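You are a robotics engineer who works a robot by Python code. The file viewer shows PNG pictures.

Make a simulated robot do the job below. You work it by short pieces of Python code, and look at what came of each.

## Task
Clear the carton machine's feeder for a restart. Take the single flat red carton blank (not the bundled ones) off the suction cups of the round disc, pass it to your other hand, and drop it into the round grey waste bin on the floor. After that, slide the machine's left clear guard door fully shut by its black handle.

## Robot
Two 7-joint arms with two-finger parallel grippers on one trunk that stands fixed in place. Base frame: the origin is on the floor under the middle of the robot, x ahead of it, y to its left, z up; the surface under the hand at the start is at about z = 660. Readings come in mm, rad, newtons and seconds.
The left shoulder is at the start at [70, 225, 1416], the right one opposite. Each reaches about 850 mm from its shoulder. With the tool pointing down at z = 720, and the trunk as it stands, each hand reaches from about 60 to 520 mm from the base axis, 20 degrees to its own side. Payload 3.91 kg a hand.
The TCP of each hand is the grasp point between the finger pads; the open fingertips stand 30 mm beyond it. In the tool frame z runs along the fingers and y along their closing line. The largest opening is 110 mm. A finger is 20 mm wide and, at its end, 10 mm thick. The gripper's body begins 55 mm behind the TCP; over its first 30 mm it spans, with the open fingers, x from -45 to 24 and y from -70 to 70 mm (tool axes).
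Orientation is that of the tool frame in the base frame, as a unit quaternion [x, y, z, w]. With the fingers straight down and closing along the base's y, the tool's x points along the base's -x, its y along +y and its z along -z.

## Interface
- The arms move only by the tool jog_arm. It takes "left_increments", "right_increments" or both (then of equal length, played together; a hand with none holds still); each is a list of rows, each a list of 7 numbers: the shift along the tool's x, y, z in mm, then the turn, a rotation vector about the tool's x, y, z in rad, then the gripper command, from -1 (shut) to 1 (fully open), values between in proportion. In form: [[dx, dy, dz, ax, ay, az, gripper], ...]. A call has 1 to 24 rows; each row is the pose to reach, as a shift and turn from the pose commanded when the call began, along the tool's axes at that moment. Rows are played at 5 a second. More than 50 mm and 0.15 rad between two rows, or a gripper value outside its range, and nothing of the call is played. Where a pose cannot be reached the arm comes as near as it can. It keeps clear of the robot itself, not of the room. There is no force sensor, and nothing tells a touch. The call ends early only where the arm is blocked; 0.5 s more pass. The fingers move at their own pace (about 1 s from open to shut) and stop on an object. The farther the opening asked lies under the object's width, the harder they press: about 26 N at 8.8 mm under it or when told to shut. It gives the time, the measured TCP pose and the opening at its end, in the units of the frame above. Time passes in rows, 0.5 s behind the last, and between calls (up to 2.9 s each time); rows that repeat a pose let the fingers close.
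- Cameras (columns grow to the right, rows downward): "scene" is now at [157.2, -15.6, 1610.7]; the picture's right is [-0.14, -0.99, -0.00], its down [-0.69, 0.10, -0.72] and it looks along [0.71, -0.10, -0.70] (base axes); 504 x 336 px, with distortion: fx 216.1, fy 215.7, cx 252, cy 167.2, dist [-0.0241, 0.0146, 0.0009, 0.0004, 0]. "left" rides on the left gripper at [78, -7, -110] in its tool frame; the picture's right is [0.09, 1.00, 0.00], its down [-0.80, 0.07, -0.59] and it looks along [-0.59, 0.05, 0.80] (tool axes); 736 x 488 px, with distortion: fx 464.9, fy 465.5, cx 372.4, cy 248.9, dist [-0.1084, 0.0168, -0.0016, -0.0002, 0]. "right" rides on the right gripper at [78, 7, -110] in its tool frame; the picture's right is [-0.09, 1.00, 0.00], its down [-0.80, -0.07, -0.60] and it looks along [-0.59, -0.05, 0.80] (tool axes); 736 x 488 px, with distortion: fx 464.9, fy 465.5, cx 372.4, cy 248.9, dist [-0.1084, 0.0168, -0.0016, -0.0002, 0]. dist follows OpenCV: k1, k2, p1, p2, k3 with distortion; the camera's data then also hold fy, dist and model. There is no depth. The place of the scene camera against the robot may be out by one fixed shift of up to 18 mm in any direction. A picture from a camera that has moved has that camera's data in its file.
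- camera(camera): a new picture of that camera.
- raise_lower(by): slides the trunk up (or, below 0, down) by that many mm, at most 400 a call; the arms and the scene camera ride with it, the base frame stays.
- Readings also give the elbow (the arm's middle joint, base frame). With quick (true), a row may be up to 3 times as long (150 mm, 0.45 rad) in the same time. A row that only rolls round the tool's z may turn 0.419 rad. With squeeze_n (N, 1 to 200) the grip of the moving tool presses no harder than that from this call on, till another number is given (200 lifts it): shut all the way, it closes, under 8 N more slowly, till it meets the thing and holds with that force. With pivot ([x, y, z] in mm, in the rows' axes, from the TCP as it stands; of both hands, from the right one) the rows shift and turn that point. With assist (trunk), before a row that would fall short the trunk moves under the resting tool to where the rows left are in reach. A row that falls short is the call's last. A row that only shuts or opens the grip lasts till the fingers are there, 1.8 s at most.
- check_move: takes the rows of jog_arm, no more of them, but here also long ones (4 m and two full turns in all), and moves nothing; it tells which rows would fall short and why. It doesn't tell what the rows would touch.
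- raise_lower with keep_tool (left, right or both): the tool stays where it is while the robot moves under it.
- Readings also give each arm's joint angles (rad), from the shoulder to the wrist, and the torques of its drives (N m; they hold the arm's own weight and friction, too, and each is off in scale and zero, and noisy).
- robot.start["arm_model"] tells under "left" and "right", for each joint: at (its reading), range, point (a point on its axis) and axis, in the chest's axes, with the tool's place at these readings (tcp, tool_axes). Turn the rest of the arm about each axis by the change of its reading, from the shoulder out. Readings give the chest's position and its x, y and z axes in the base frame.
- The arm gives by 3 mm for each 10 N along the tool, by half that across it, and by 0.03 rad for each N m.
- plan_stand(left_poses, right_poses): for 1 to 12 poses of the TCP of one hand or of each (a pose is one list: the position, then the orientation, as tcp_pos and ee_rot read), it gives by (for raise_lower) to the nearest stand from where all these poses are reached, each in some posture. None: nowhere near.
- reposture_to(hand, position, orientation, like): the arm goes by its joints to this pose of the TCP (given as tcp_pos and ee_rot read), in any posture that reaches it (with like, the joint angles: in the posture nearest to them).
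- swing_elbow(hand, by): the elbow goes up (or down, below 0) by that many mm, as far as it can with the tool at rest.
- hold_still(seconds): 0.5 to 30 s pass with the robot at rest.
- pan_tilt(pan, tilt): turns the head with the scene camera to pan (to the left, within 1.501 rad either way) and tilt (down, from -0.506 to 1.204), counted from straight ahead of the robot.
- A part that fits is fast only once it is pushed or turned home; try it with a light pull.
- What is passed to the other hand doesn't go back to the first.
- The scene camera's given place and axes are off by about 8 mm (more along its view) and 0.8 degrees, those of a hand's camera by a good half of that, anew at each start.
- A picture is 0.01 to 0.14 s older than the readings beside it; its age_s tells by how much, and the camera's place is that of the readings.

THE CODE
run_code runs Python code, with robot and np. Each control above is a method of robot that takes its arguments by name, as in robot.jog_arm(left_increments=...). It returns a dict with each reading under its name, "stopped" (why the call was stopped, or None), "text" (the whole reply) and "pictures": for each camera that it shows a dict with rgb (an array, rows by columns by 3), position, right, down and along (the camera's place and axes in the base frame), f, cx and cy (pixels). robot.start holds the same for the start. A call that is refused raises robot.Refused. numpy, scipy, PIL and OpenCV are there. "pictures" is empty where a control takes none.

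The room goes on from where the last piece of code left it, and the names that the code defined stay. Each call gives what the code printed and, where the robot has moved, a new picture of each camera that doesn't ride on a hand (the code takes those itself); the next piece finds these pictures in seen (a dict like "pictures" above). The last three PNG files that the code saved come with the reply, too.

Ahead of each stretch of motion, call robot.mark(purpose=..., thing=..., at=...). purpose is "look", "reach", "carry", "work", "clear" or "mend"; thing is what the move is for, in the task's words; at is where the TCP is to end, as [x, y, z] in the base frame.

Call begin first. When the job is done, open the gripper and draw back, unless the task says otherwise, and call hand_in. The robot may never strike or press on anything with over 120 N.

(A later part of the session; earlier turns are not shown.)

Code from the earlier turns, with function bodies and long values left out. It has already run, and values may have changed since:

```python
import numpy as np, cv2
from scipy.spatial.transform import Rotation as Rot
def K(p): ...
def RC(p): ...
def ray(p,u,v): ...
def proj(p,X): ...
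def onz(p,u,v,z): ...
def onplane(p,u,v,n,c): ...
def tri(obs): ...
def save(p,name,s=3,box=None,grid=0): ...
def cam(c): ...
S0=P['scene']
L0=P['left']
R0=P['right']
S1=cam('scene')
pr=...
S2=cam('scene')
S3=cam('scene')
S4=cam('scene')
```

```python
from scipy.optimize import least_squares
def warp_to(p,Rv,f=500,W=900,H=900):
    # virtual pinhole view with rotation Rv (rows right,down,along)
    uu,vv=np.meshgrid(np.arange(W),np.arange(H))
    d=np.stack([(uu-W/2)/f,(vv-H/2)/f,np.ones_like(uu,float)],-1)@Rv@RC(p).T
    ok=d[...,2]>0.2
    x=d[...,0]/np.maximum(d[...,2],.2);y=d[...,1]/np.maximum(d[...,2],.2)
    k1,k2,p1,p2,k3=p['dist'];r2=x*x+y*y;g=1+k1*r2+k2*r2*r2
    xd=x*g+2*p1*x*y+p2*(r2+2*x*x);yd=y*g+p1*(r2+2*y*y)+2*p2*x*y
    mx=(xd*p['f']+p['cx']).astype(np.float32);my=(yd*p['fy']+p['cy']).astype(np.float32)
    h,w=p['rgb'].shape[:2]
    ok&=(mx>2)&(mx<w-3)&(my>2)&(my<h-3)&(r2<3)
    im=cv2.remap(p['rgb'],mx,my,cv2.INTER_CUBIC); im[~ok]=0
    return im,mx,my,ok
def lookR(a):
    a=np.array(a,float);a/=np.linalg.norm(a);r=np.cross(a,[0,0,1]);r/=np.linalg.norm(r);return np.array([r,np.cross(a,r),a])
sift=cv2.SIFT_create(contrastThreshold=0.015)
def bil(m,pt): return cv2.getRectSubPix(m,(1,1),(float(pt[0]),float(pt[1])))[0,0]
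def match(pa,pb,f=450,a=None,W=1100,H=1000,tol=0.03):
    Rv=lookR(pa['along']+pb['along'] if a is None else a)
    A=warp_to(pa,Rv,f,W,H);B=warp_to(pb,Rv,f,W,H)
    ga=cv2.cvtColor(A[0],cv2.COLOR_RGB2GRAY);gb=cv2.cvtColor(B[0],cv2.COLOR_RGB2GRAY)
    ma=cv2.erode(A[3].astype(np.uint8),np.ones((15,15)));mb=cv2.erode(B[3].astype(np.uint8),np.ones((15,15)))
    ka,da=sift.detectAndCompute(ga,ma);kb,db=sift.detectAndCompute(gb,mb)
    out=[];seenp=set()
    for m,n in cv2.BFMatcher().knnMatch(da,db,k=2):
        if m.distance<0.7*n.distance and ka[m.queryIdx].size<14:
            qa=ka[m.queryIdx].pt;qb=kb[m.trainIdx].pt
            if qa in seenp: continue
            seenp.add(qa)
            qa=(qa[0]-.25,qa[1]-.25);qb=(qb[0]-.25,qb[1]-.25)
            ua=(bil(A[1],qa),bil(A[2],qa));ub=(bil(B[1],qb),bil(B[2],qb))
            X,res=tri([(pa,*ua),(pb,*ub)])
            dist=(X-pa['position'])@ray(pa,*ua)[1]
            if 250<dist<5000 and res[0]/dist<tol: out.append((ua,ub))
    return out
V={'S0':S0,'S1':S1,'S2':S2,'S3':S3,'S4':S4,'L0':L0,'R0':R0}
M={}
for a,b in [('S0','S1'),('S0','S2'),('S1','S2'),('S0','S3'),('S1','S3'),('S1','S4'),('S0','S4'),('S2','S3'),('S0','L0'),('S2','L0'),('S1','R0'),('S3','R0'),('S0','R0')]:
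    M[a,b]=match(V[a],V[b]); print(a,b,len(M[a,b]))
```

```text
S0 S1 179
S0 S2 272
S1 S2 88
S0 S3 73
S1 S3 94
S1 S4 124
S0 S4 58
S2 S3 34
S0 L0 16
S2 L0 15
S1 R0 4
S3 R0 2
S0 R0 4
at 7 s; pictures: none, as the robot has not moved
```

```python
def px(n,X,Y):
    s=3 if n[0]=='S' else 2
    return (n,((X+.5)/s-.5,(Y+.5)/s-.5))
tracks=[]
for (a,b),l in M.items():
    for ua,ub in l: tracks.append([(a,ua),(b,ub)])
man=[[('S0',1159,528),('S1',800,711),('S3',360,560),('R0',683,452)],
[('S0',1032,683),('S1',758,914),('S2',1233,687),('S3',413,751),('R0',897,207)],
[('S0',1133,604),('S1',806,796),('S2',1417,656),('S3',398,629),('R0',805,297)],
[('S0',1057,587),('S1',741,803),('S2',1326,599),('S3',349,671),('R0',896,357)],
[('S0',1117,468),('S1',759,661),('S2',1467,500),('S3',300,538),('R0',577,609)],
[('S0',826,561),('S1',515,884),('S2',1043,488),('S3',97,925),('L0',215,287),('R0',1082,468)],
[('S0',891,603),('S2',1100,552),('S1',602,896),('S3',236,852),('L0',102,183),('R0',990,388)],
[('S0',1141,789),('S2',1312,845),('R0',673,46)],
[('S0',1211,784),('S2',1408,879),('S1',939,922),('R0',571,45)]]
for m in man: tracks.append([px(*q) for q in m])
def corr(p,kind,x):
    # x: scene rot3,trans3,shift3 | left rot3,trans3 | right rot3,trans3
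    o={'S':0,'L':9,'R':15}[kind]
    R=RC(p); q=dict(p)
    Rn=Rot.from_rotvec(x[o:o+3]).as_matrix()@R
    q['right'],q['down'],q['along']=Rn
    q['position']=np.array(p['position'])+R.T@x[o+3:o+6]+(x[6:9] if kind=='S' else 0)
    return q
def nrm(p,u):
    x=cv2.undistortPointsIter(np.array([[u]],float),K(p),np.array(p['dist'],float),None,None,(3,50,1e-10))[0,0]
    d=np.array([x[0],x[1],1]);return d/np.linalg.norm(d)
sig=np.array([.01]*3+[5,5,8]+[8]*3+([.006]*3+[3,3,4])*2)
def BA(tracks,V,x0=None,sp=0.002):
    names=list(V);ti=[];vi=[];D=[]
    for i,t in enumerate(tracks):
        for n,u in t: ti.append(i);vi.append(names.index(n));D.append(nrm(V[n],u))
    ti=np.array(ti);vi=np.array(vi);D=np.array(D);N=len(tracks)
    def res(x,full=False):
        Q=[corr(V[n],n[0],x) for n in names]
        Rs=np.array([RC(q) for q in Q]);O=np.array([q['position'] for q in Q])[vi]
        d=np.einsum('nij,ni->nj',Rs[vi],D)
        Mm=np.eye(3)-d[:,:,None]*d[:,None,:]
        w=np.ones(len(d))
        for it in range(2):
            A=np.zeros((N,3,3));b=np.zeros((N,3))
            np.add.at(A,ti,Mm*w[:,None,None]);np.add.at(b,ti,np.einsum('nij,nj->ni',Mm,O)*w[:,None])
            X=np.linalg.solve(A+1e-12*np.eye(3),b[...,None])[...,0]
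            v=X[ti]-O;L=np.linalg.norm(v,axis=1);w=1e6/L**2
        e=np.einsum('nij,nj->ni',Mm,v)/L[:,None]
        if full: return X,np.linalg.norm(e,axis=1),ti,vi
        en=np.linalg.norm(e,axis=1)/sp+1e-9
        e=e/sp*(np.sqrt(np.log1p(en**2))/en)[:,None]
        return np.r_[e.ravel(),x/sig]
    s=least_squares(res,np.zeros(21) if x0 is None else x0,x_scale=sig)
    return s.x,res(s.x,True),s
xc,(X,e,ti,vi),s=BA(tracks,V)
print(xc); print('med err px',np.median(e)*216, [ (n,round(float(np.median(e[vi==i])*216),2)) for i,n in enumerate(V)])
print('sd',np.sqrt(np.diag(np.linalg.inv(s.jac.T@s.jac))))
C={n:corr(V[n],n[0],xc) for n in V}
for k,(a,b) in pr.items():
    print(k,*tri([(C['S0'],*a),(C['S1'],*b)]))
save(S4,'a.png',10,(290,255,410,336),10)
save(S3,'b.png',10,(0,60,100,160),10)
```

```text
[-0.     0.015 -0.013  5.158  6.379 -4.413 -6.029  1.903 -5.444 -0.01
 -0.003  0.001  0.096  0.191 -2.674  0.001 -0.     0.001 -0.156  0.967
  2.503]
med err px 0.10616303005006418 [('S0', 0.11), ('S1', 0.1), ('S2', 0.11), ('S3', 0.08), ('S4', 0.11), ('L0', 0.31), ('R0', 0.28)]
sd [0.001 0.001 0.    0.6   0.585 1.328 3.447 2.945 3.649 0.003 0.002 0.003
 2.813 2.704 3.169 0.004 0.005 0.004 2.925 2.636 3.069]
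NL [ 692.976 -372.588 1411.827] [0.5, 0.5]
NR [ 579.255 -471.747 1336.2  ] [0.5, 0.5]
rNL [ 711.713 -393.291 1418.38 ] [0.4, 0.4]
rNR [ 609.893 -506.522 1333.984] [0.6, 0.6]
rFR [ 702.428 -598.864 1332.742] [0.3, 0.3]
rFL [ 812.922 -489.817 1415.264] [0.4, 0.4]
FL [ 844.207 -521.969 1412.504] [1.0, 1.0]
hub [ 996.699 -499.112 1249.365] [0.2, 0.2]
shaft [ 651.838 -396.638 1323.611] [0.8, 0.8]
lever [ 680.702 -724.645 1307.886] [0.9, 0.9]
brass [ 701.996 -281.098  815.31 ] [0.3, 0.3]
at 7 s; pictures: a.png, b.png
```

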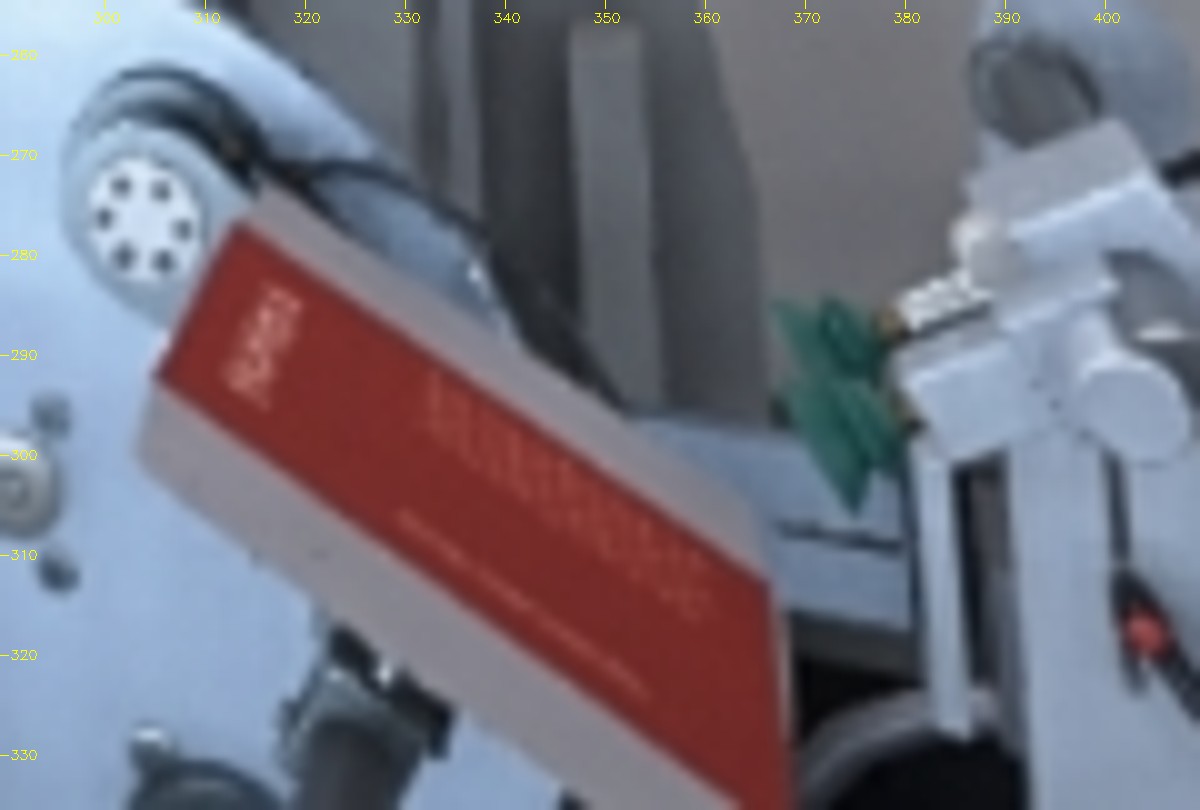

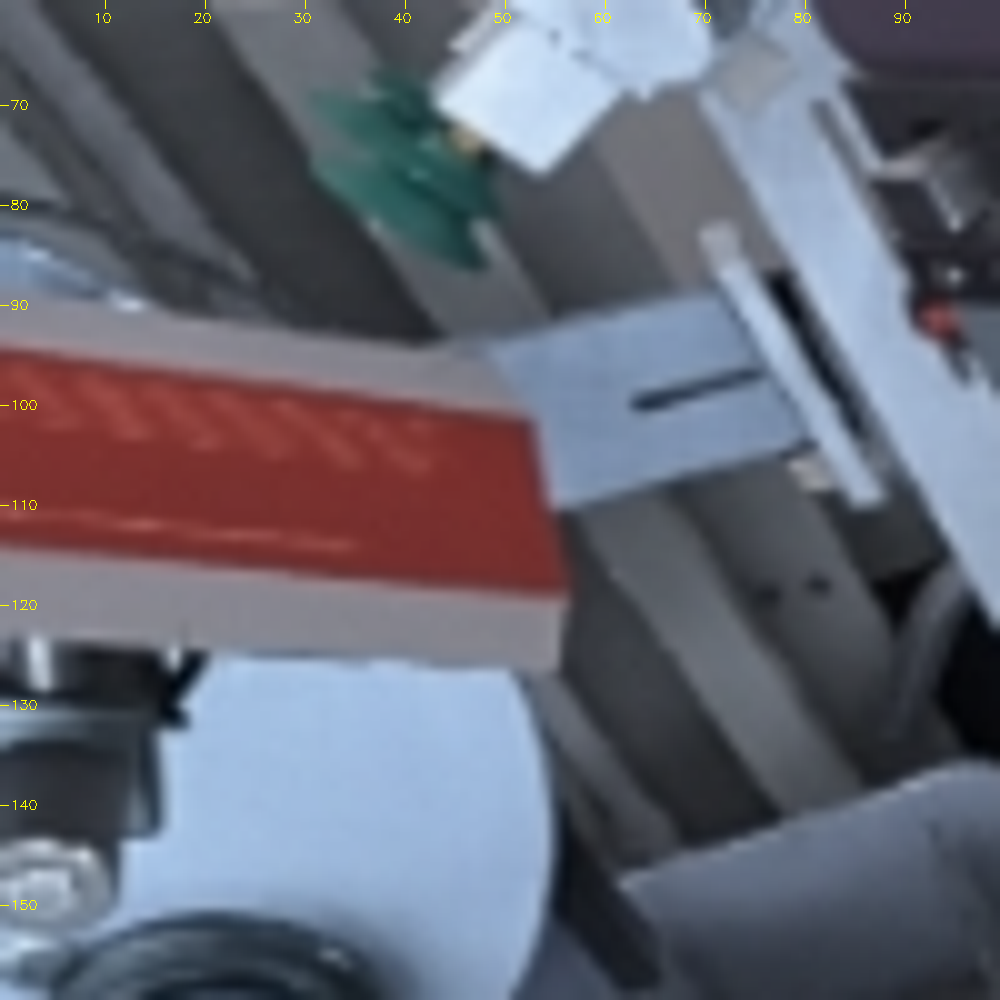

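```python
ex={'NL':[('S4',303.2,300.7)],'rNL':[('S4',305.2,292.1)],'rFL':[('S4',313.3,276.7)],'rFR':[('S4',366.7,313),('S3',52.7,101.5)],'FL':[('S4',315.7,272.5)],'NR':[('S3',55.3,126.7)],'rNR':[('S3',56.5,119.3)],'shaft':[('S3',3.8,148)],'lever':[('S3',93.3,91.3),('S4',403.7,317.8)]}
B={}
for k,(a,b) in pr.items():
    B[k],rs=tri([(C['S0'],*a),(C['S1'],*b)]+[(C[n],u,v) for n,u,v in ex.get(k,[])]); print(k,B[k],rs)
def T3(*m): return tri([(C[q[0]],*px(*q)[1]) for q in m])
print('handle low root',T3(('S0',452,457),('S2',719,266),('L0',826,574)))
print('handle low corner',T3(('S0',428,467),('S2',695,272),('L0',876,549)))
print('handle top corner',T3(('S0',369,350),('S2',680,137)))
print('door corner',T3(('S0',533,617),('S2',741,446),('L0',792,324)))
print('deck seam',T3(('S0',948,908),('S2',1039,851)))
print('door far corner',T3(('S0',303,441),('S2',588,225)))
# deck edge
for n,l in [('S0',[(540,622),(700,750),(1010,1000)]),('S2',[(745,452),(1075,955)]),('L0',[(785,318),(520,5)]),('R0',[(1172,5),(1470,385)]),('S3',[(950,650),(1028,597),(1225,430)])]:
    print(n,[onz(C[n],*px(n,*q)[1],660) for q in l])
print('green cup fixed',T3(('S0',1325,207),('S1',787,446),('S4',1126,917),('S3',143,260)))
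print('handwheel',T3(('S1',1015,600),('S3',499,352),('R0',318,268)))
print('yellow',T3(*man[0]))
print('top door',T3(('S4',138,270),('S4',138,270),('S0',533,617)))
save(S2,'a.png',8,(160,165,260,265),10)
save(S0,'b.png',8,(100,240,210,336),10)
```

```text
NL [ 682.301 -366.642 1415.546] [0.7, 1.0, 0.7]
NR [ 577.084 -469.563 1337.608] [0.5, 0.6, 0.2]
rNL [ 721.01  -398.735 1415.363] [0.8, 0.6, 0.5]
rNR [ 611.995 -508.623 1332.621] [0.6, 0.7, 0.1]
rFR [ 699.302 -596.265 1334.195] [0.4, 0.6, 0.6, 0.0]
rFL [ 808.135 -486.64  1416.617] [0.5, 0.5, 0.2]
FL [ 850.307 -526.01  1410.835] [0.9, 1.2, 0.3]
hub [ 996.699 -499.112 1249.365] [0.2, 0.2]
shaft [ 662.757 -404.417 1317.11 ] [1.2, 1.1, 0.7]
lever [ 678.592 -722.603 1308.78 ] [0.6, 1.3, 1.4, 1.2]
brass [ 701.996 -281.098  815.31 ] [0.3, 0.3]
handle low root (array([ 856.511,  309.139, 1054.153]), [2.4, 0.9, 2.3])
handle low corner (array([ 834.061,  336.421, 1055.701]), [0.9, 0.1, 0.7])
handle top corner (array([ 810.186,  324.977, 1245.295]), [1.0, 1.0])
door corner (array([858.015, 298.478, 678.607]), [3.1, 4.0, 3.3])
deck seam (array([ 334.402, -266.828,  667.738]), [0.3, 0.3])
door far corner (array([1469.235,  906.664,  667.057]), [2.4, 2.4])
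S0 [array([863.282, 292.818, 660.   ]), array([588.934,  28.063, 660.   ]), array([ 236.073, -307.986,  660.   ])]
S2 [array([859.331, 288.329, 660.   ]), array([ 236.682, -315.303,  660.   ])]
L0 [array([858.808, 295.19 , 660.   ]), array([587.387,  38.011, 660.   ])]
R0 [array([ 425.104, -117.871,  660.   ]), array([831.872, 298.647, 660.   ])]
S3 [array([-177.081, -763.712,  660.   ]), array([-329.319, -896.038,  660.   ]), array([ -887.865, -1468.293,   660.   ])]
green cup fixed (array([ 619.066, -543.575, 1402.866]), [0.4, 3.6, 1.6, 1.6])
handwheel (array([ 359.432, -584.46 , 1309.206]), [1.7, 1.0, 0.8])
yellow (array([ 591.941, -538.634, 1049.315]), [1.4, 1.7, 2.2, 1.0])
top door (array([  93.008,  -61.232, 1679.412]), [9.8, 9.8, 19.6])
at 7 s; pictures: a.png, b.png
```

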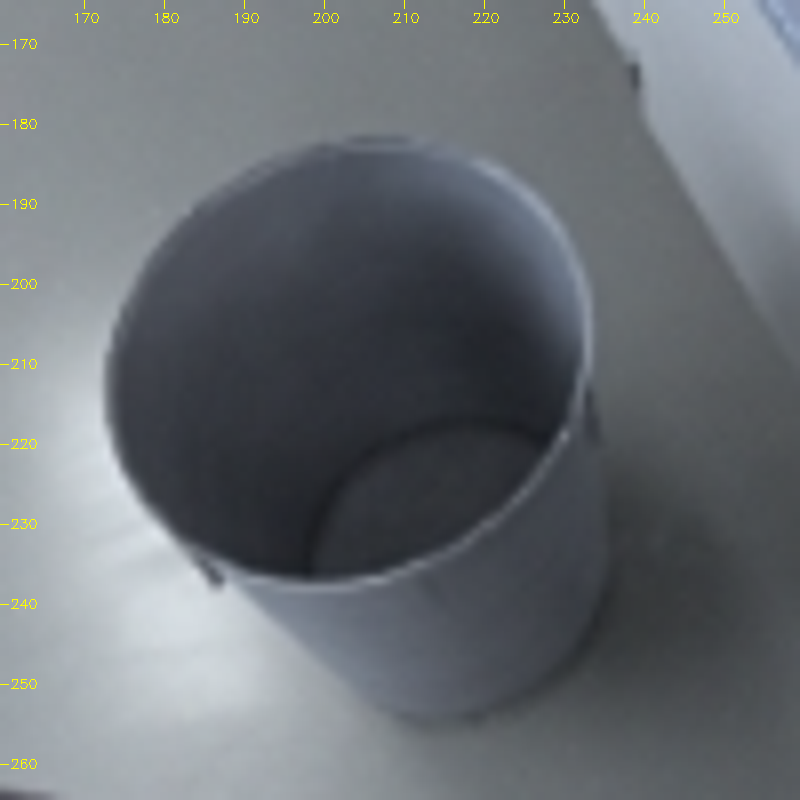

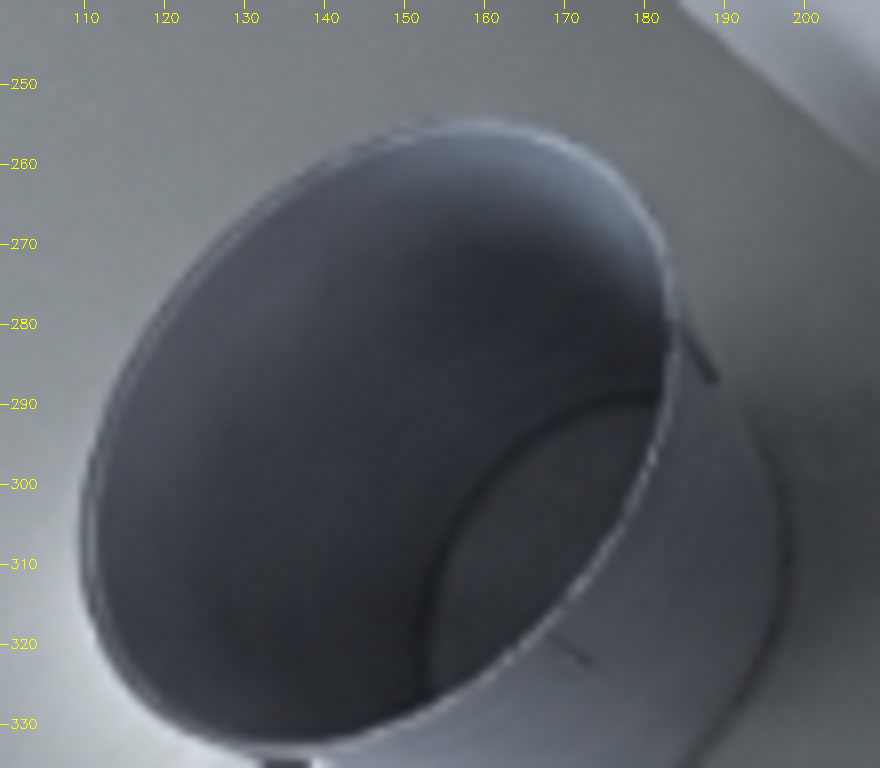

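```python
th=np.radians(44.7)
A_=np.array([-np.cos(th),-np.sin(th),0]);N_=np.array([np.sin(th),-np.cos(th),0]);Z_=np.array([0,0,1.])
MF=np.array([A_,N_,Z_])
def m(X): return MF@np.array(X,float)
def w(a,n,z): return MF.T@np.array([a,n,z],float)
for k in B: print(k,m(B[k]))
rim2=[(375,136),(480,158),(555,210),(593,320),(572,430),(490,522),(400,573),(310,590),(215,566),(140,495),(104,390),(135,265),(215,185),(290,148)]
rim0=[(475,118),(580,148),(650,215),(680,330),(650,475),(580,595),(470,690),(380,742),(280,758),(170,722),(100,640),(80,530),(115,390),(200,255),(300,170),(390,130)]
obs=[(C['S2'],160+(x+.5)/8-.5,165+(y+.5)/8-.5) for x,y in rim2]+[(C['S0'],100+(x+.5)/8-.5,240+(y+.5)/8-.5) for x,y in rim0]
obs+=[(C['L0'],x/2,y/2) for x,y in [(804,10),(830,72),(890,118),(960,133),(1040,108),(1095,58),(1121,5)]]+[(C['R0'],x/2,y/2) for x,y in [(1435,110),(1447,35),(1450,170)]]
def fr(x): return [np.linalg.norm(onz(p,u,v,x[2])[:2]-x[:2])-x[3] for p,u,v in obs]
s=least_squares(fr,[480,390,450,160]);print('bin',s.x,np.round(s.fun)); BIN=s.x
print('bin foot',[onz(C['S2'],160+x/8-.5,165+y/8-.5,0) for x,y in [(440,718),(530,690),(595,620),(608,560)]])
# other cup arms
print('low arm shaft end',m(T3(('S0',888,430),('S1',534,715),('S2',1183,365))[0]))
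print('low arm cup1',m(T3(('S0',924,445),('S1',579,712),('S2',1218,396),('S3',50,708))[0]))
print('low arm cup2',m(T3(('S0',945,417),('S1',595,677),('S2',1257,377),('S3',55,661))[0]))
print('left arm shaft end',m(T3(('S0',824,184),('S1',385,506),('S2',1239,39),('S4',665,902))[0]))
print('magazine plate corner',m(T3(('S0',596,302),('S1',104,697),('S2',903,141))[0]), m(T3(('S0',458,244),('S2',779,49),('S4',211,990))[0]))
print('magazine rod',m(T3(('S0',685,110),('S1',197,465),('S4',528,832))[0]))
print('mag lever',m(T3(('S1',50,218),('S4',508,637))[0]))
print('crank',m(T3(('S1',997,662),('S3',503,412),('R0',525,155))[0]))
print('red lever',m(T3(*man[1])[0]))
print('door top',m(onplane(C['S4'],138/3,270/3,N_,385)))
for z in (700,800,900,1000): print('panel corners at z',z,[m(onz(C['S3'],x/3,y/3,z)) for x,y in [(1075,590),(1163,650),(1035,780),(940,715)]])
print('right door',m(onz(C['S3'],1028/3,597/3,675)),m(onz(C['S3'],1225/3,430/3,675)))
```

```text
NL [-227.086  740.536 1415.546]
NR [ -79.902  739.683 1337.608]
rNL [-232.025  790.575 1415.363]
rNR [ -77.243  792.003 1332.621]
rFR [ -77.653  915.71  1334.195]
rFL [-232.122  914.341 1416.617]
FL [-234.405  971.989 1410.835]
hub [-357.38  1055.842 1249.365]
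shaft [-186.623  753.639 1317.11 ]
lever [  25.932  990.944 1308.78 ]
brass [-301.255  693.585  815.31 ]
bin [536.276 454.874 476.401 171.421] [ 0. -2.  2. -1. -0. -4. -2.  1. -0. -4.  0.  7.  5.  4. -1. -3. -1. -0.
  1.  2. -0.  2.  1. -2. -2. -2. -2.  1.  2.  1.  1.  2. -3. -2. -2. -1.
 -3.  0. 10. -4.]
bin foot [array([404.341, 417.318,   0.   ]), array([449.827, 349.686,   0.   ]), array([524.55 , 315.123,   0.   ]), array([579.824, 322.21 ,   0.   ])]
low arm shaft end [-371.26   743.5   1078.205]
low arm cup1 [-345.085  815.017 1019.197]
low arm cup2 [-353.165  906.01  1004.845]
left arm shaft end [-495.057  752.279 1357.355]
magazine plate corner [-775.521  627.406 1186.266] [-1076.473   614.446  1200.929]
magazine rod [-651.395  707.879 1419.936]
mag lever [-596.593  622.744 1646.234]
crank [ 132.145  624.854 1274.696]
red lever [-86.202 631.697 893.853]
door top [-812.329  385.    1981.744]
panel corners at z 700 [array([906.788, 348.108, 700.   ]), array([907.651, 187.736, 700.   ]), array([562.156, 188.476, 700.   ]), array([534.238, 336.085, 700.   ])]
panel corners at z 800 [array([809.708, 321.551, 800.   ]), array([810.476, 178.885, 800.   ]), array([503.126, 179.543, 800.   ]), array([478.29 , 310.855, 800.   ])]
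panel corners at z 900 [array([712.628, 294.994, 900.   ]), array([713.3  , 170.034, 900.   ]), array([444.096, 170.611, 900.   ]), array([422.342, 285.626, 900.   ])]
panel corners at z 1000 [array([ 615.548,  268.437, 1000.   ]), array([ 616.125,  161.184, 1000.   ]), array([ 385.065,  161.678, 1000.   ]), array([ 366.394,  260.396, 1000.   ])]
right door [850.547 398.04  675.   ] [1635.759  410.917  675.   ]
at 7 s; pictures: none, as the robot has not moved
```

```python
AM=robot.start['arm_model']
ST=robot.start
def fk(h,q,chest=None,full=False):
    a=AM[h];R=np.eye(3);t=np.zeros(3);pts=[];axs=[]
    for i in range(7):
        ax=np.array(a['axis'][i]);ax=ax/np.linalg.norm(ax);p=np.array(a['point'][i])
        pts.append(R@p+t);axs.append(R@ax)
        Ri=Rot.from_rotvec(ax*(q[i]-a['at'][i])).as_matrix()
        t=R@(p-Ri@p)+t;R=R@Ri
    c=np.array([4.8,-2,1415.4]) if chest is None else np.array(chest)
    Rc=np.array(ST['chest axes']).T
    P_=c+Rc@(R@np.array(a['tcp'])+t);Rt=Rc@R@np.array(a['tool_axes']).T
    if full: return P_,Rt,np.array([c+Rc@p for p in pts]),np.array([Rc@x for x in axs])
    return P_,Rt
def ik(h,P_,Rt,q0,dz=0,reg=1.0,marg=0.02):
    rg=np.array(AM[h]['range']);ch=[4.8,-2,1415.4+dz];q0=np.array(q0,float)
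    def f(q):
        p,R=fk(h,q,ch);return np.r_[p-P_,300*Rot.from_matrix(R@Rt.T).as_rotvec(),reg*(q-q0)]
    s=least_squares(f,np.clip(q0,rg[:,0]+marg+1e-3,rg[:,1]-marg-1e-3),bounds=(rg[:,0]+marg,rg[:,1]-marg))
    return s.x,np.linalg.norm(s.fun[:6])
def frame(z,y):
    z=np.array(z,float);z/=np.linalg.norm(z);y=np.array(y,float);y-=z*(y@z);y/=np.linalg.norm(y);return np.array([np.cross(y,z),y,z]).T
def quat(R): return Rot.from_matrix(R).as_quat()
def sols(h,P_,R,dz=0,n=25):
    rg=np.array(AM[h]['range']);rs=np.random.RandomState(0);out=[]
    for i in range(n):
        q,e=ik(h,P_,R,rs.uniform(rg[:,0],rg[:,1]),dz,reg=.05)
        if e<2: out.append((q,fk(h,q,[4.8,-2,1415.4+dz],True)[2][3]))
    out.sort(key=lambda x:x[1][2]); 
    if len(out)>5: out=[out[i] for i in np.linspace(0,len(out)-1,5).astype(int)]
    for q,el in out: print('   ',np.round(q,2),'elbow',np.round(el))
    if not out: print('    none')
for h in('left','right'):
    p,R,pts,axs=fk(h,ST[h+'_joint angles'],full=True);print(h,p,ST[h+'_tcp_pos']);print(pts)
sl=np.radians(28)
NB=A_*np.sin(sl)+Z_*np.cos(sl); EB=A_*np.cos(sl)-Z_*np.sin(sl)
G=w(-154,758,1376)
for sg in(-1,1):
    print('grasp y sign',sg);sols('right',G,frame(N_,sg*NB))
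```

```text
left [ 535.003  224.274 1413.436] [540.4, 223.0, 1411.5]
[[  69.901  154.5   1415.629]
 [  69.901  224.5   1415.599]
 [ 118.085  252.71  1486.142]
 [ 245.427  306.508 1645.501]
 [ 498.361  173.566 1645.419]
 [ 534.228  224.297 1603.441]
 [ 534.518  224.319 1548.439]]
right [ 353.825 -478.865 1412.4  ] [358.5, -478.9, 1411.0]
[[  69.902 -155.501 1415.619]
 [  69.902 -225.501 1415.649]
 [  61.509 -280.947 1485.959]
 [  61.795 -411.881 1651.396]
 [ 347.293 -420.965 1649.231]
 [ 353.105 -479.272 1602.403]
 [ 353.295 -479.125 1547.402]]
grasp y sign -1
    [ 0.58 -0.08  0.1   1.73  0.85 -0.44 -1.69] elbow [ 250. -204. 1176.]
    [ 0.62 -0.27  0.27  1.75  0.71 -0.35 -1.84] elbow [ 255. -151. 1191.]
    [ 0.67 -0.38  0.39  1.76  0.61 -0.29 -1.93] elbow [ 258. -121. 1206.]
    [ 1.73  1.14 -1.84  1.79 -0.15 -1.43  0.77] elbow [ 212. -490. 1433.]
    [-1.13  2.21  1.07  1.69 -1.11 -1.32  1.78] elbow [ 248. -456. 1489.]
grasp y sign 1
    [ 0.57  0.29 -0.22  1.69  1.07 -0.67  1.72] elbow [ 243. -308. 1184.]
    [ 0.67 -0.38  0.39  1.76  0.61 -0.29  1.21] elbow [ 258. -121. 1206.]
    [ 0.63  0.51 -0.44  1.67  1.17 -0.83  1.89] elbow [ 241. -363. 1211.]
    [ 1.62  1.14 -1.79  1.78  0.3  -1.42 -2.77] elbow [ 212. -490. 1418.]
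    [-0.86  2.55  0.56  1.66 -1.25 -1.03 -0.84] elbow [ 274. -385. 1569.]
at 7 s; pictures: none, as the robot has not moved
```

```python
from scipy.spatial.transform import Slerp
CMD={h:(np.array(ST[h+'_tcp_pos']),Rot.from_quat(ST[h+'_ee_rot']).as_matrix()) for h in('left','right')}
GR={'left':1.0,'right':1.0}
def rows_from(base,poses):
    p0,R0_=base
    return [list(map(float,np.r_[R0_.T@(p-p0),Rot.from_matrix(R0_.T@R).as_rotvec(),g])) for p,R,g in poses]
def ease(t): return t*t*(3-2*t)*0.5+0.5*t
def line(a,b,n,g0,g1=None,via=None,es=True):
    if g1 is None:g1=g0
    sl_=Slerp([0,1],Rot.from_matrix([a[1],b[1]]));out=[]
    for i in range(1,n+1):
        t=ease(i/n) if es else i/n
        p=a[0]*(1-t)+b[0]*t if via is None else (1-t)**2*a[0]+2*t*(1-t)*np.array(via)+t*t*b[0]
        out.append((p,sl_(t).as_matrix(),g0+(g1-g0)*t))
    return out
def steps(base,poses):
    L=[base]+[(p,R) for p,R,g in poses]
    return max(np.linalg.norm(b[0]-a[0]) for a,b in zip(L,L[1:])),max(Rot.from_matrix(a[1].T@b[1]).magnitude() for a,b in zip(L,L[1:]))
def chk(**kw):
    r=robot.check_move(**{h+'_increments':rows_from(CMD[h],v) for h,v in kw.items()});print(r['text']);return r
PRE=w(-154,660,1376)
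for sg in(-1,1):
    ps=line(CMD['right'],(PRE,frame(N_,sg*NB)),22,1,0);print(sg,steps(CMD['right'],ps));r=chk(right=ps)
print(r.keys())
```

```text
-1 (np.float64(14.065337666770933), 0.09050596075840041)
right hand would fall short: row 17, 18, 19, 20, 21, 22 (row 17: joint 2, 5 at its end (1 is at the shoulder); short by 9.0 mm and 0.052 rad; another posture of the arm reaches the last pose; with assist the robot looks for a place from which the rows are in reach)
1 (np.float64(14.065337666770933), 0.16669633739651304)
right hand would fall short: row 12, 13, 14, 15, 16, 17, 18, 19, 20, 21, 22 (row 12: joint 1, 7 at its end (1 is at the shoulder); short by 11.0 mm and 0.14 rad; another posture of the arm reaches the last pose; with assist the robot looks for a place from which the rows are in reach)
dict_keys(['stopped', 'text', 'right hand would fall short', 'pictures'])
at 7 s; pictures: scene
```

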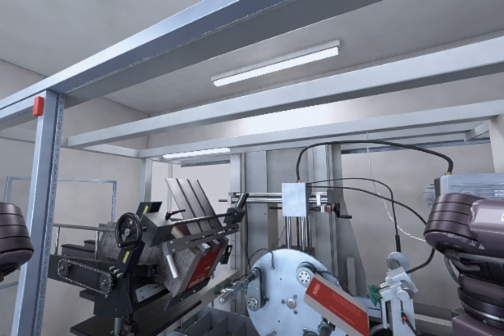

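```python
q0=np.array(ST['right_joint angles'])
def gpts(p,R,gap=110):
    L=[[0,gap/2+10,30],[0,-gap/2-10,30],[24,70,-55],[24,-70,-55],[-45,70,-55],[-45,-70,-55],[95,0,-115],[0,0,-190]]
    return np.array(L)@R.T+p
HW=w(154,668,1309)
def jpath(h,qa,qb,dz=0,n=10,pr_=True):
    ch=[9.8,-2,1415.4+dz]
    pa=fk(h,qa,ch)[0];pb=fk(h,qb,ch)[0];d=(pb-pa)/np.linalg.norm(pb-pa);dev=[];zs=[];hw=[]
    for t in np.linspace(0,1,n+1):
        p,R,pts,_=fk(h,qa*(1-t)+qb*t,ch,True);v=p-pa;dev.append(np.linalg.norm(v-d*np.clip(v@d,0,np.linalg.norm(pb-pa))));zs.append(p[2])
        hw.append(np.linalg.norm(gpts(p,R)-HW,axis=1).min())
        if pr_:print('  ',round(t,1),'tcp',np.round(m(p)),'z',np.round(m(R[:,2]),2),'elb',np.round(m(pts[3])),'dHW',round(hw[-1]))
    print('  dev',round(max(dev)),'sink',round(min(pa[2],pb[2])-min(zs)),'dHW',round(min(hw)))
for sg,qg in[(-1,[0.4,0.2,-0.1,1.9,1.0,-0.55,-1.5]),(1,[0.4,0.3,-0.2,1.9,1.0,-0.67,1.7]),(1,[0.8,0.8,-0.7,1.9,1.2,-1.1,2.2]),(-1,[1.73,1.14,-1.84,1.79,-0.15,-1.43,0.77])]:
    q,e=ik('right',PRE,frame(N_,sg*NB),qg);print(sg,q,e);jpath('right',q0,q)
```

```text
-1 [ 0.439  0.035 -0.246  1.988  1.25  -0.498 -1.798] 0.0038036870099857484
   0.0 tcp [  82.  593. 1412.] z [-0.  0. -1.] elb [ 242.  340. 1651.] dHW 83
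   0.1 tcp [  33.  631. 1357.] z [-0.25  0.04 -0.97] elb [ 278.  377. 1599.] dHW 119
   0.2 tcp [ -40.  653. 1325.] z [-0.54  0.07 -0.84] elb [ 300.  407. 1537.] dHW 84
   0.3 tcp [-119.  660. 1325.] z [-0.8   0.1  -0.59] elb [ 307.  430. 1468.] dHW 146
   0.4 tcp [-186.  660. 1358.] z [-0.96  0.14 -0.24] elb [ 298.  443. 1397.] dHW 187
   0.5 tcp [-223.  659. 1411.] z [-0.97  0.22  0.14] elb [ 273.  447. 1329.] dHW 214
   0.6 tcp [-226.  665. 1462.] z [-0.81  0.37  0.46] elb [ 234.  440. 1267.] dHW 246
   0.7 tcp [-203.  676. 1491.] z [-0.55  0.56  0.62] elb [ 185.  424. 1216.] dHW 254
   0.8 tcp [-170.  688. 1484.] z [-0.26  0.77  0.59] elb [ 127.  397. 1179.] dHW 232
   0.9 tcp [-150.  688. 1441.] z [-0.05  0.93  0.35] elb [  66.  362. 1157.] dHW 231
   1.0 tcp [-158.  664. 1376.] z [-0.  1.  0.] elb [   6.  319. 1152.] dHW 258
  dev 124 sink 51 dHW 83
1 [ 0.46   0.123 -0.31   1.977  1.325 -0.549  1.378] 0.004572989919970198
   0.0 tcp [  82.  593. 1412.] z [-0.  0. -1.] elb [ 242.  340. 1651.] dHW 83
   0.1 tcp [  35.  634. 1359.] z [-0.25  0.05 -0.97] elb [ 278.  375. 1601.] dHW 98
   0.2 tcp [ -36.  659. 1327.] z [-0.53  0.1  -0.84] elb [ 300.  405. 1541.] dHW 98
   0.3 tcp [-115.  669. 1328.] z [-0.79  0.13 -0.59] elb [ 308.  427. 1475.] dHW 128
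   0.4 tcp [-180.  670. 1360.] z [-0.95  0.18 -0.25] elb [ 300.  442. 1407.] dHW 185
   0.5 tcp [-217.  670. 1412.] z [-0.96  0.26  0.13] elb [ 278.  448. 1341.] dHW 210
   0.6 tcp [-221.  674. 1462.] z [-0.8   0.4   0.44] elb [ 241.  444. 1280.] dHW 242
   0.7 tcp [-198.  684. 1490.] z [-0.54  0.58  0.61] elb [ 194.  431. 1229.] dHW 274
   0.8 tcp [-167.  692. 1482.] z [-0.26  0.78  0.58] elb [ 139.  409. 1191.] dHW 278
   0.9 tcp [-149.  690. 1439.] z [-0.05  0.94  0.35] elb [  80.  379. 1166.] dHW 272
   1.0 tcp [-158.  664. 1376.] z [-0.  1.  0.] elb [  21.  340. 1157.] dHW 269
  dev 122 sink 49 dHW 83
1 [ 0.507  0.258 -0.42   1.958  1.446 -0.635  1.428] 0.015107711045833904
   0.0 tcp [  82.  593. 1412.] z [-0.  0. -1.] elb [ 242.  340. 1651.] dHW 83
   0.1 tcp [  38.  638. 1361.] z [-0.24  0.08 -0.97] elb [ 277.  372. 1604.] dHW 96
   0.2 tcp [ -30.  668. 1332.] z [-0.52  0.14 -0.84] elb [ 300.  400. 1548.] dHW 97
   0.3 tcp [-107.  682. 1334.] z [-0.78  0.19 -0.6 ] elb [ 309.  423. 1486.] dHW 121
   0.4 tcp [-170.  686. 1366.] z [-0.94  0.24 -0.26] elb [ 303.  439. 1422.] dHW 183
   0.5 tcp [-206.  687. 1416.] z [-0.94  0.32  0.12] elb [ 284.  448. 1359.] dHW 205
   0.6 tcp [-210.  690. 1463.] z [-0.78  0.45  0.43] elb [ 252.  449. 1301.] dHW 236
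   0.7 tcp [-189.  695. 1489.] z [-0.52  0.61  0.59] elb [ 208.  443. 1251.] dHW 268
   0.8 tcp [-160.  700. 1481.] z [-0.24  0.79  0.56] elb [ 157.  427. 1211.] dHW 270
   0.9 tcp [-145.  693. 1438.] z [-0.04  0.94  0.34] elb [ 100.  404. 1183.] dHW 267
   1.0 tcp [-158.  664. 1376.] z [-0.  1.  0.] elb [  41.  373. 1169.] dHW 269
  dev 122 sink 44 dHW 83
-1 [ 1.66   1.171 -1.766  2.08  -0.08  -1.696  0.686] 0.0033893163269210456
   0.0 tcp [  82.  593. 1412.] z [-0.  0. -1.] elb [ 242.  340. 1651.] dHW 83
   0.1 tcp [ 123.  639. 1378.] z [-0.03  0.17 -0.99] elb [ 285.  342. 1620.] dHW 54
   0.2 tcp [ 140.  681. 1339.] z [-0.07  0.33 -0.94] elb [ 317.  348. 1581.] dHW 61
   0.3 tcp [ 132.  716. 1304.] z [-0.12  0.49 -0.86] elb [ 337.  359. 1540.] dHW 52
   0.4 tcp [ 102.  745. 1278.] z [-0.16  0.63 -0.76] elb [ 345.  375. 1499.] dHW 57
   0.5 tcp [  55.  763. 1267.] z [-0.19  0.75 -0.63] elb [ 340.  395. 1463.] dHW 15
   0.6 tcp [   1.  768. 1272.] z [-0.21  0.85 -0.49] elb [ 325.  418. 1433.] dHW 52
   0.7 tcp [ -54.  760. 1290.] z [-0.19  0.92 -0.34] elb [ 301.  442. 1413.] dHW 106
   0.8 tcp [-101.  738. 1317.] z [-0.15  0.97 -0.21] elb [ 270.  464. 1405.] dHW 160
   0.9 tcp [-137.  705. 1347.] z [-0.09  0.99 -0.09] elb [ 235.  484. 1409.] dHW 211
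   1.0 tcp [-158.  664. 1376.] z [-0.  1.  0.] elb [ 199.  499. 1424.] dHW 258
  dev 205 sink 109 dHW 15
at 7 s; pictures: none, as the robot has not moved
```

```python
for phi in(10,20,30,40):
    f_=np.radians(phi);z=np.cos(f_)*N_-np.sin(f_)*EB
    Rg=frame(z,-NB);Gp=G+EB*30;pre=Gp-z*90
    ps=line(CMD['right'],(pre,Rg),18,1,0)+line((pre,Rg),(Gp,Rg),4,0)
    print(phi,m(pre),m(Gp-190*z));r=chk(right=ps)
    q=q0
    for p,R,g in ps:
        q,e=ik('right',p,R,q,reg=3)
    print('   my ik',q,e,fk('right',q,full=True)[2][3])
```

```text
10 [-113.713  669.367 1354.579] [ -98.38   570.887 1346.427]
right hand would fall short: row 17, 18 (row 17: joint 2, 5 at its end (1 is at the shoulder); short by 9.0 mm and 0.07 rad; another posture of the arm reaches the last pose; with assist the robot looks for a place from which the rows are in reach)
   my ik [-0.686  2.546  0.208  1.842 -0.78  -1.156  2.139] 0.034904458561858594 [ 243.762 -390.45  1597.166]
20 [-100.333  673.428 1347.465] [ -70.134  579.458 1331.408]
every row is in reach
   my ik [-0.624  2.386 -0.057  1.887  0.403 -1.195  1.12 ] 0.01027578995401576 [ 213.171 -432.077 1580.523]
30 [ -87.779  680.058 1340.79 ] [ -43.632  593.455 1317.316]
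every row is in reach
   my ik [-0.787  2.09   0.084  1.808  0.965 -0.89   0.439] 0.011962628532409923 [ 190.534 -485.069 1507.602]
40 [ -76.432  689.056 1334.757] [ -19.677  612.452 1304.579]
every row is in reach
   my ik [ 0.422  1.357 -0.745  1.788  0.701 -0.335 -0.017] 0.007136898242080106 [ 114.931 -515.727 1351.45 ]
at 7 s; pictures: scene
```

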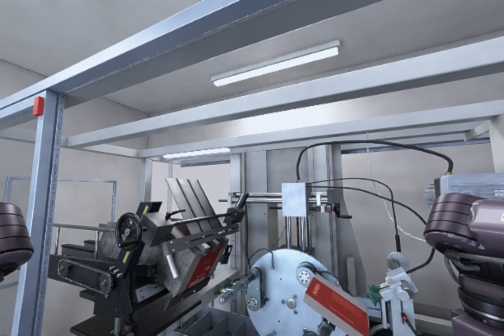

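```python
print('fixed cup shaft end',m(T3(('S1',846,413),('S4',1207,885),('S3',181,189))[0]))
print('fixed cup block corner',m(T3(('S1',812,433),('S4',1155,900),('S3',162,232))[0]))
print('hw rim left',m(onplane(C['S1'],963/3,600/3,N_,668)),'top',m(onplane(C['S1'],1015/3,555/3,N_,668)))
phi=np.radians(22);zg=np.cos(phi)*N_-np.sin(phi)*EB
RG=frame(zg,-NB);NEAR=w(-154,740,1376)
GP=NEAR+EB*40+N_*16;PRE=GP-zg*85
ps=line(CMD['right'],(PRE,RG),16,1,-0.1,via=w(-50,560,1420));print(steps(CMD['right'],ps))
q=q0
OB=np.array([w(154+58*np.cos(t),668,1309+58*np.sin(t)) for t in np.linspace(0,6.28,16)]+[w(132,620,1275)])
for p,R,g in ps:
    q,e=ik('right',p,R,q,reg=3);pts=fk('right',q,full=True)[2]
    gp=gpts(p,R)
    print(np.round(m(p)),'cam',np.round(m(gp[6])),'j5',np.round(m(pts[4])),'d',round(np.linalg.norm(gp[:,None]-OB[None],axis=2).min()),np.round(q,2))
ps2=line((PRE,RG),(GP,RG),4,-0.1)
chk(right=ps+ps2)
qG=q
# handover candidates: blank vertical, long axis at yaw psi, pitched by beta
for psi,beta,Hc in [(25,10,[410,-40,1240]),(35,10,[400,-20,1240]),(45,10,[380,0,1240])]:
    ps_=np.radians(psi);lx=np.array([np.cos(ps_),np.sin(ps_),0]);ly=np.cross(Z_,lx)
    zr=lx*np.cos(np.radians(beta))+Z_*np.sin(np.radians(beta))
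    RH=frame(zr,ly);Hc=np.array(Hc,float)
    up=GP+NB*20;back=up-N_*150
    path=line((GP,RG),(up,RG),1,-1)+line((up,RG),(back,RG),3,-1)+line((back,RG),(Hc,RH),10,-1)
    q=qG
    for p,R,g in path: q,e=ik('right',p,R,q,reg=3)
    print(psi,q,e,fk('right',q,full=True)[2][3])
    chk(right=ps[1::2]+[ps2[-1]]+path)
    LT=Hc+lx*105+Z_*90
    chk(left=line(CMD['left'],(LT+Z_*70,frame(-Z_,ly)),8,0)+[(LT,frame(-Z_,ly),0)])
```

```text
fixed cup shaft end [  -2.178  762.502 1460.856]
fixed cup block corner [ -33.624  822.112 1419.83 ]
hw rim left [ 108.506  668.    1308.584] top [ 148.554  668.    1357.11 ]
(np.float64(16.340373820356298), 0.14338988151062693)
[  72.  590. 1412.] cam [ 141.  518. 1522.] j5 [  41.  530. 1649.] d 39 [ 0.14  2.46 -0.06  1.77 -1.43  0.84  1.74]
[  61.  588. 1412.] cam [ 131.  508. 1516.] j5 [  37.  508. 1648.] d 46 [ 0.19  2.44 -0.03  1.85 -1.39  0.76  1.82]
[  47.  586. 1412.] cam [ 120.  499. 1508.] j5 [  32.  485. 1644.] d 57 [ 0.23  2.43  0.01  1.93 -1.35  0.66  1.9 ]
[  32.  586. 1411.] cam [ 108.  490. 1497.] j5 [  27.  462. 1636.] d 71 [ 0.26  2.41  0.04  2.02 -1.3   0.55  1.98]
[  17.  586. 1409.] cam [  96.  483. 1483.] j5 [  21.  440. 1625.] d 84 [ 0.28  2.4   0.07  2.11 -1.26  0.42  2.05]
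[   2.  588. 1407.] cam [  85.  479. 1466.] j5 [  14.  422. 1610.] d 98 [ 0.28  2.4   0.09  2.19 -1.21  0.28  2.12]
[ -13.  592. 1403.] cam [  74.  479. 1447.] j5 [   8.  407. 1592.] d 113 [ 0.26  2.4   0.11  2.27 -1.17  0.12  2.17]
[ -27.  597. 1398.] cam [  65.  483. 1427.] j5 [   1.  398. 1571.] d 128 [ 0.22  2.41  0.11  2.33 -1.12 -0.07  2.22]
[ -40.  605. 1392.] cam [  56.  492. 1405.] j5 [  -6.  395. 1547.] d 141 [ 0.15  2.42  0.12  2.38 -1.08 -0.28  2.26]
[ -52.  614. 1386.] cam [  49.  504. 1383.] j5 [ -14.  398. 1522.] d 153 [ 0.05  2.44  0.11  2.4  -1.04 -0.5   2.29]
[ -62.  624. 1378.] cam [  42.  519. 1361.] j5 [ -21.  406. 1496.] d 156 [-0.06  2.46  0.09  2.4  -1.   -0.72  2.3 ]
[ -70.  636. 1370.] cam [  37.  537. 1340.] j5 [ -26.  419. 1469.] d 142 [-0.17  2.47  0.07  2.38 -0.93 -0.94  2.28]
[ -77.  647. 1362.] cam [  33.  556. 1321.] j5 [ -30.  434. 1442.] d 127 [-0.29  2.53  0.02  2.34 -0.82 -1.12  2.26]
[ -83.  659. 1355.] cam [  30.  575. 1305.] j5 [ -19.  454. 1419.] d 116 [-0.35  2.55 -0.07  2.3  -0.53 -1.27  2.04]
[ -87.  669. 1348.] cam [  27.  592. 1291.] j5 [ -46.  459. 1394.] d 104 [-0.53  2.55  0.05  2.23 -0.81 -1.41  2.3 ]
[ -91.  677. 1342.] cam [  25.  606. 1281.] j5 [ -79.  468. 1353.] d 96 [-0.77  2.55  0.2   2.1  -1.45 -1.53  2.89]
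every row is in reach
25 [-1.132  2.546  1.02   2.493 -0.626 -1.487  2.663] 119.20958920508198 [ 307.746 -379.776 1515.732]
right hand would fall short: row 13, 14, 15, 16, 17, 18, 19, 20, 21, 22, 23 (row 13: joint 1, 5 at its end (1 is at the shoulder); short by 42.0 mm and 0.0 rad; another posture of the arm reaches the last pose; with assist the robot looks for a place from which the rows are in reach)
left hand would fall short: row 8, 9 (row 8: joint 5, 7 at its end (1 is at the shoulder); short by 10.0 mm and 0.017 rad; another posture of the arm reaches the last pose; with assist the robot looks for a place from which the rows are in reach)
35 [-1.132  2.546  0.189  2.454  1.403 -0.513  1.033] 84.0733274897434 [ 304.931 -390.749 1504.214]
right hand would fall short: row 13, 14, 15, 16, 17, 18, 19, 20, 21, 22, 23 (row 13: joint 1, 5 at its end (1 is at the shoulder); short by 42.0 mm and 0.0 rad; another posture of the arm reaches the last pose; with assist the robot looks for a place from which the rows are in reach)
left hand would fall short: row 6, 7, 8, 9 (row 6: joint 5, 7 at its end (1 is at the shoulder); short by 9.0 mm and 0.035 rad; another posture of the arm reaches the last pose; with assist the robot looks for a place from which the rows are in reach)
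45 [-1.132  2.546  0.186  2.456  1.334 -0.368  1.066] 76.83775363159698 [ 304.901 -390.808 1504.185]
right hand would fall short: row 13, 14, 15, 16, 17, 18, 19, 20, 21, 22, 23 (row 13: joint 1, 5 at its end (1 is at the shoulder); short by 42.0 mm and 0.0 rad; another posture of the arm reaches the last pose; with assist the robot looks for a place from which the rows are in reach)
left hand would fall short: row 5, 6, 7, 8, 9 (row 5: joint 5, 7 at its end (1 is at the shoulder); short by 6.0 mm and 0.035 rad; another posture of the arm reaches the last pose; with assist the robot looks for a place from which the rows are in reach)
at 7 s; pictures: scene
```

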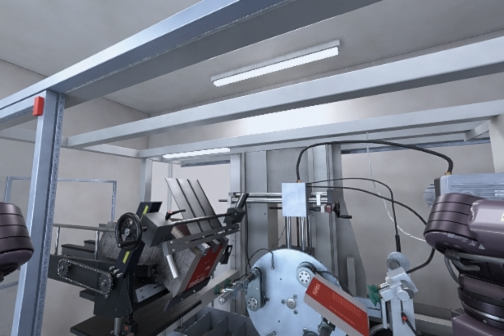

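```python
def hdir(yaw,pitch=0):
    y_,p_=np.radians([yaw,pitch]);return np.array([np.cos(y_)*np.cos(p_),np.sin(y_)*np.cos(p_),np.sin(p_)])
qL0=np.array(ST['left_joint angles'])
def track(h,path,q,dz=0,show=False,base=None):
    worst=0
    for p,R,g in path:
        q,e=ik(h,p,R,q,dz,reg=3);worst=max(worst,e)
        if show: print('    ',np.round(p),np.round(q,2),round(e,1),np.round(fk(h,q,[9.8,-2,1415.4+dz],True)[2][3]))
    return q,worst
D=200
for psi,LT in [(0,[520,-20,1250]),(15,[500,0,1200]),(30,[480,30,1150])]:
  for sg in (1,-1):
    ly=hdir(psi+90);LT=np.array(LT,float);RL=frame(-Z_,ly)
    path=[(LT+Z_*70,RL,0),(LT,RL,0)]
    RB=frame(-Z_,hdir(90));path+=[(np.array([500,400,1100.]),RB,0),(np.array([520,440,680.+D]),RB,0),(np.array([540,420,900.+D]),frame(hdir(0,-60),hdir(90)),0)]
    Hd=w(-835,346,1150+D)
    def HR(yaw,p=0): return frame(hdir(yaw,p),hdir(yaw+90))
    pit=0 if sg>0 else -25
    path+=[(Hd-90*hdir(-5,pit),HR(-5,pit),0),(Hd,HR(-5,pit),0)]
    for t in np.linspace(0,1,6)[1:]: path.append((Hd+A_*840*t,HR(-5-80*t,pit),0))
    print(psi,pit);chk(left=path)
```

```text
0 0
every row is in reach
0 -25
every row is in reach
15 0
left hand would fall short: row 1, 2 (row 1: joint 5, 7 at its end (1 is at the shoulder); short by 19.0 mm and 0.017 rad; another posture of the arm reaches the last pose; with assist the robot looks for a place from which the rows are in reach)
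15 -25
left hand would fall short: row 1, 2 (row 1: joint 5, 7 at its end (1 is at the shoulder); short by 19.0 mm and 0.017 rad; another posture of the arm reaches the last pose; with assist the robot looks for a place from which the rows are in reach)
30 0
left hand would fall short: row 1, 2, 3 (row 1: joint 5, 7 at its end (1 is at the shoulder); short by 102.0 mm and 0.192 rad; another posture of the arm reaches the last pose; with assist the robot looks for a place from which the rows are in reach)
30 -25
left hand would fall short: row 1, 2, 3 (row 1: joint 5, 7 at its end (1 is at the shoulder); short by 102.0 mm and 0.192 rad; another posture of the arm reaches the last pose; with assist the robot looks for a place from which the rows are in reach)
at 7 s; pictures: scene
```

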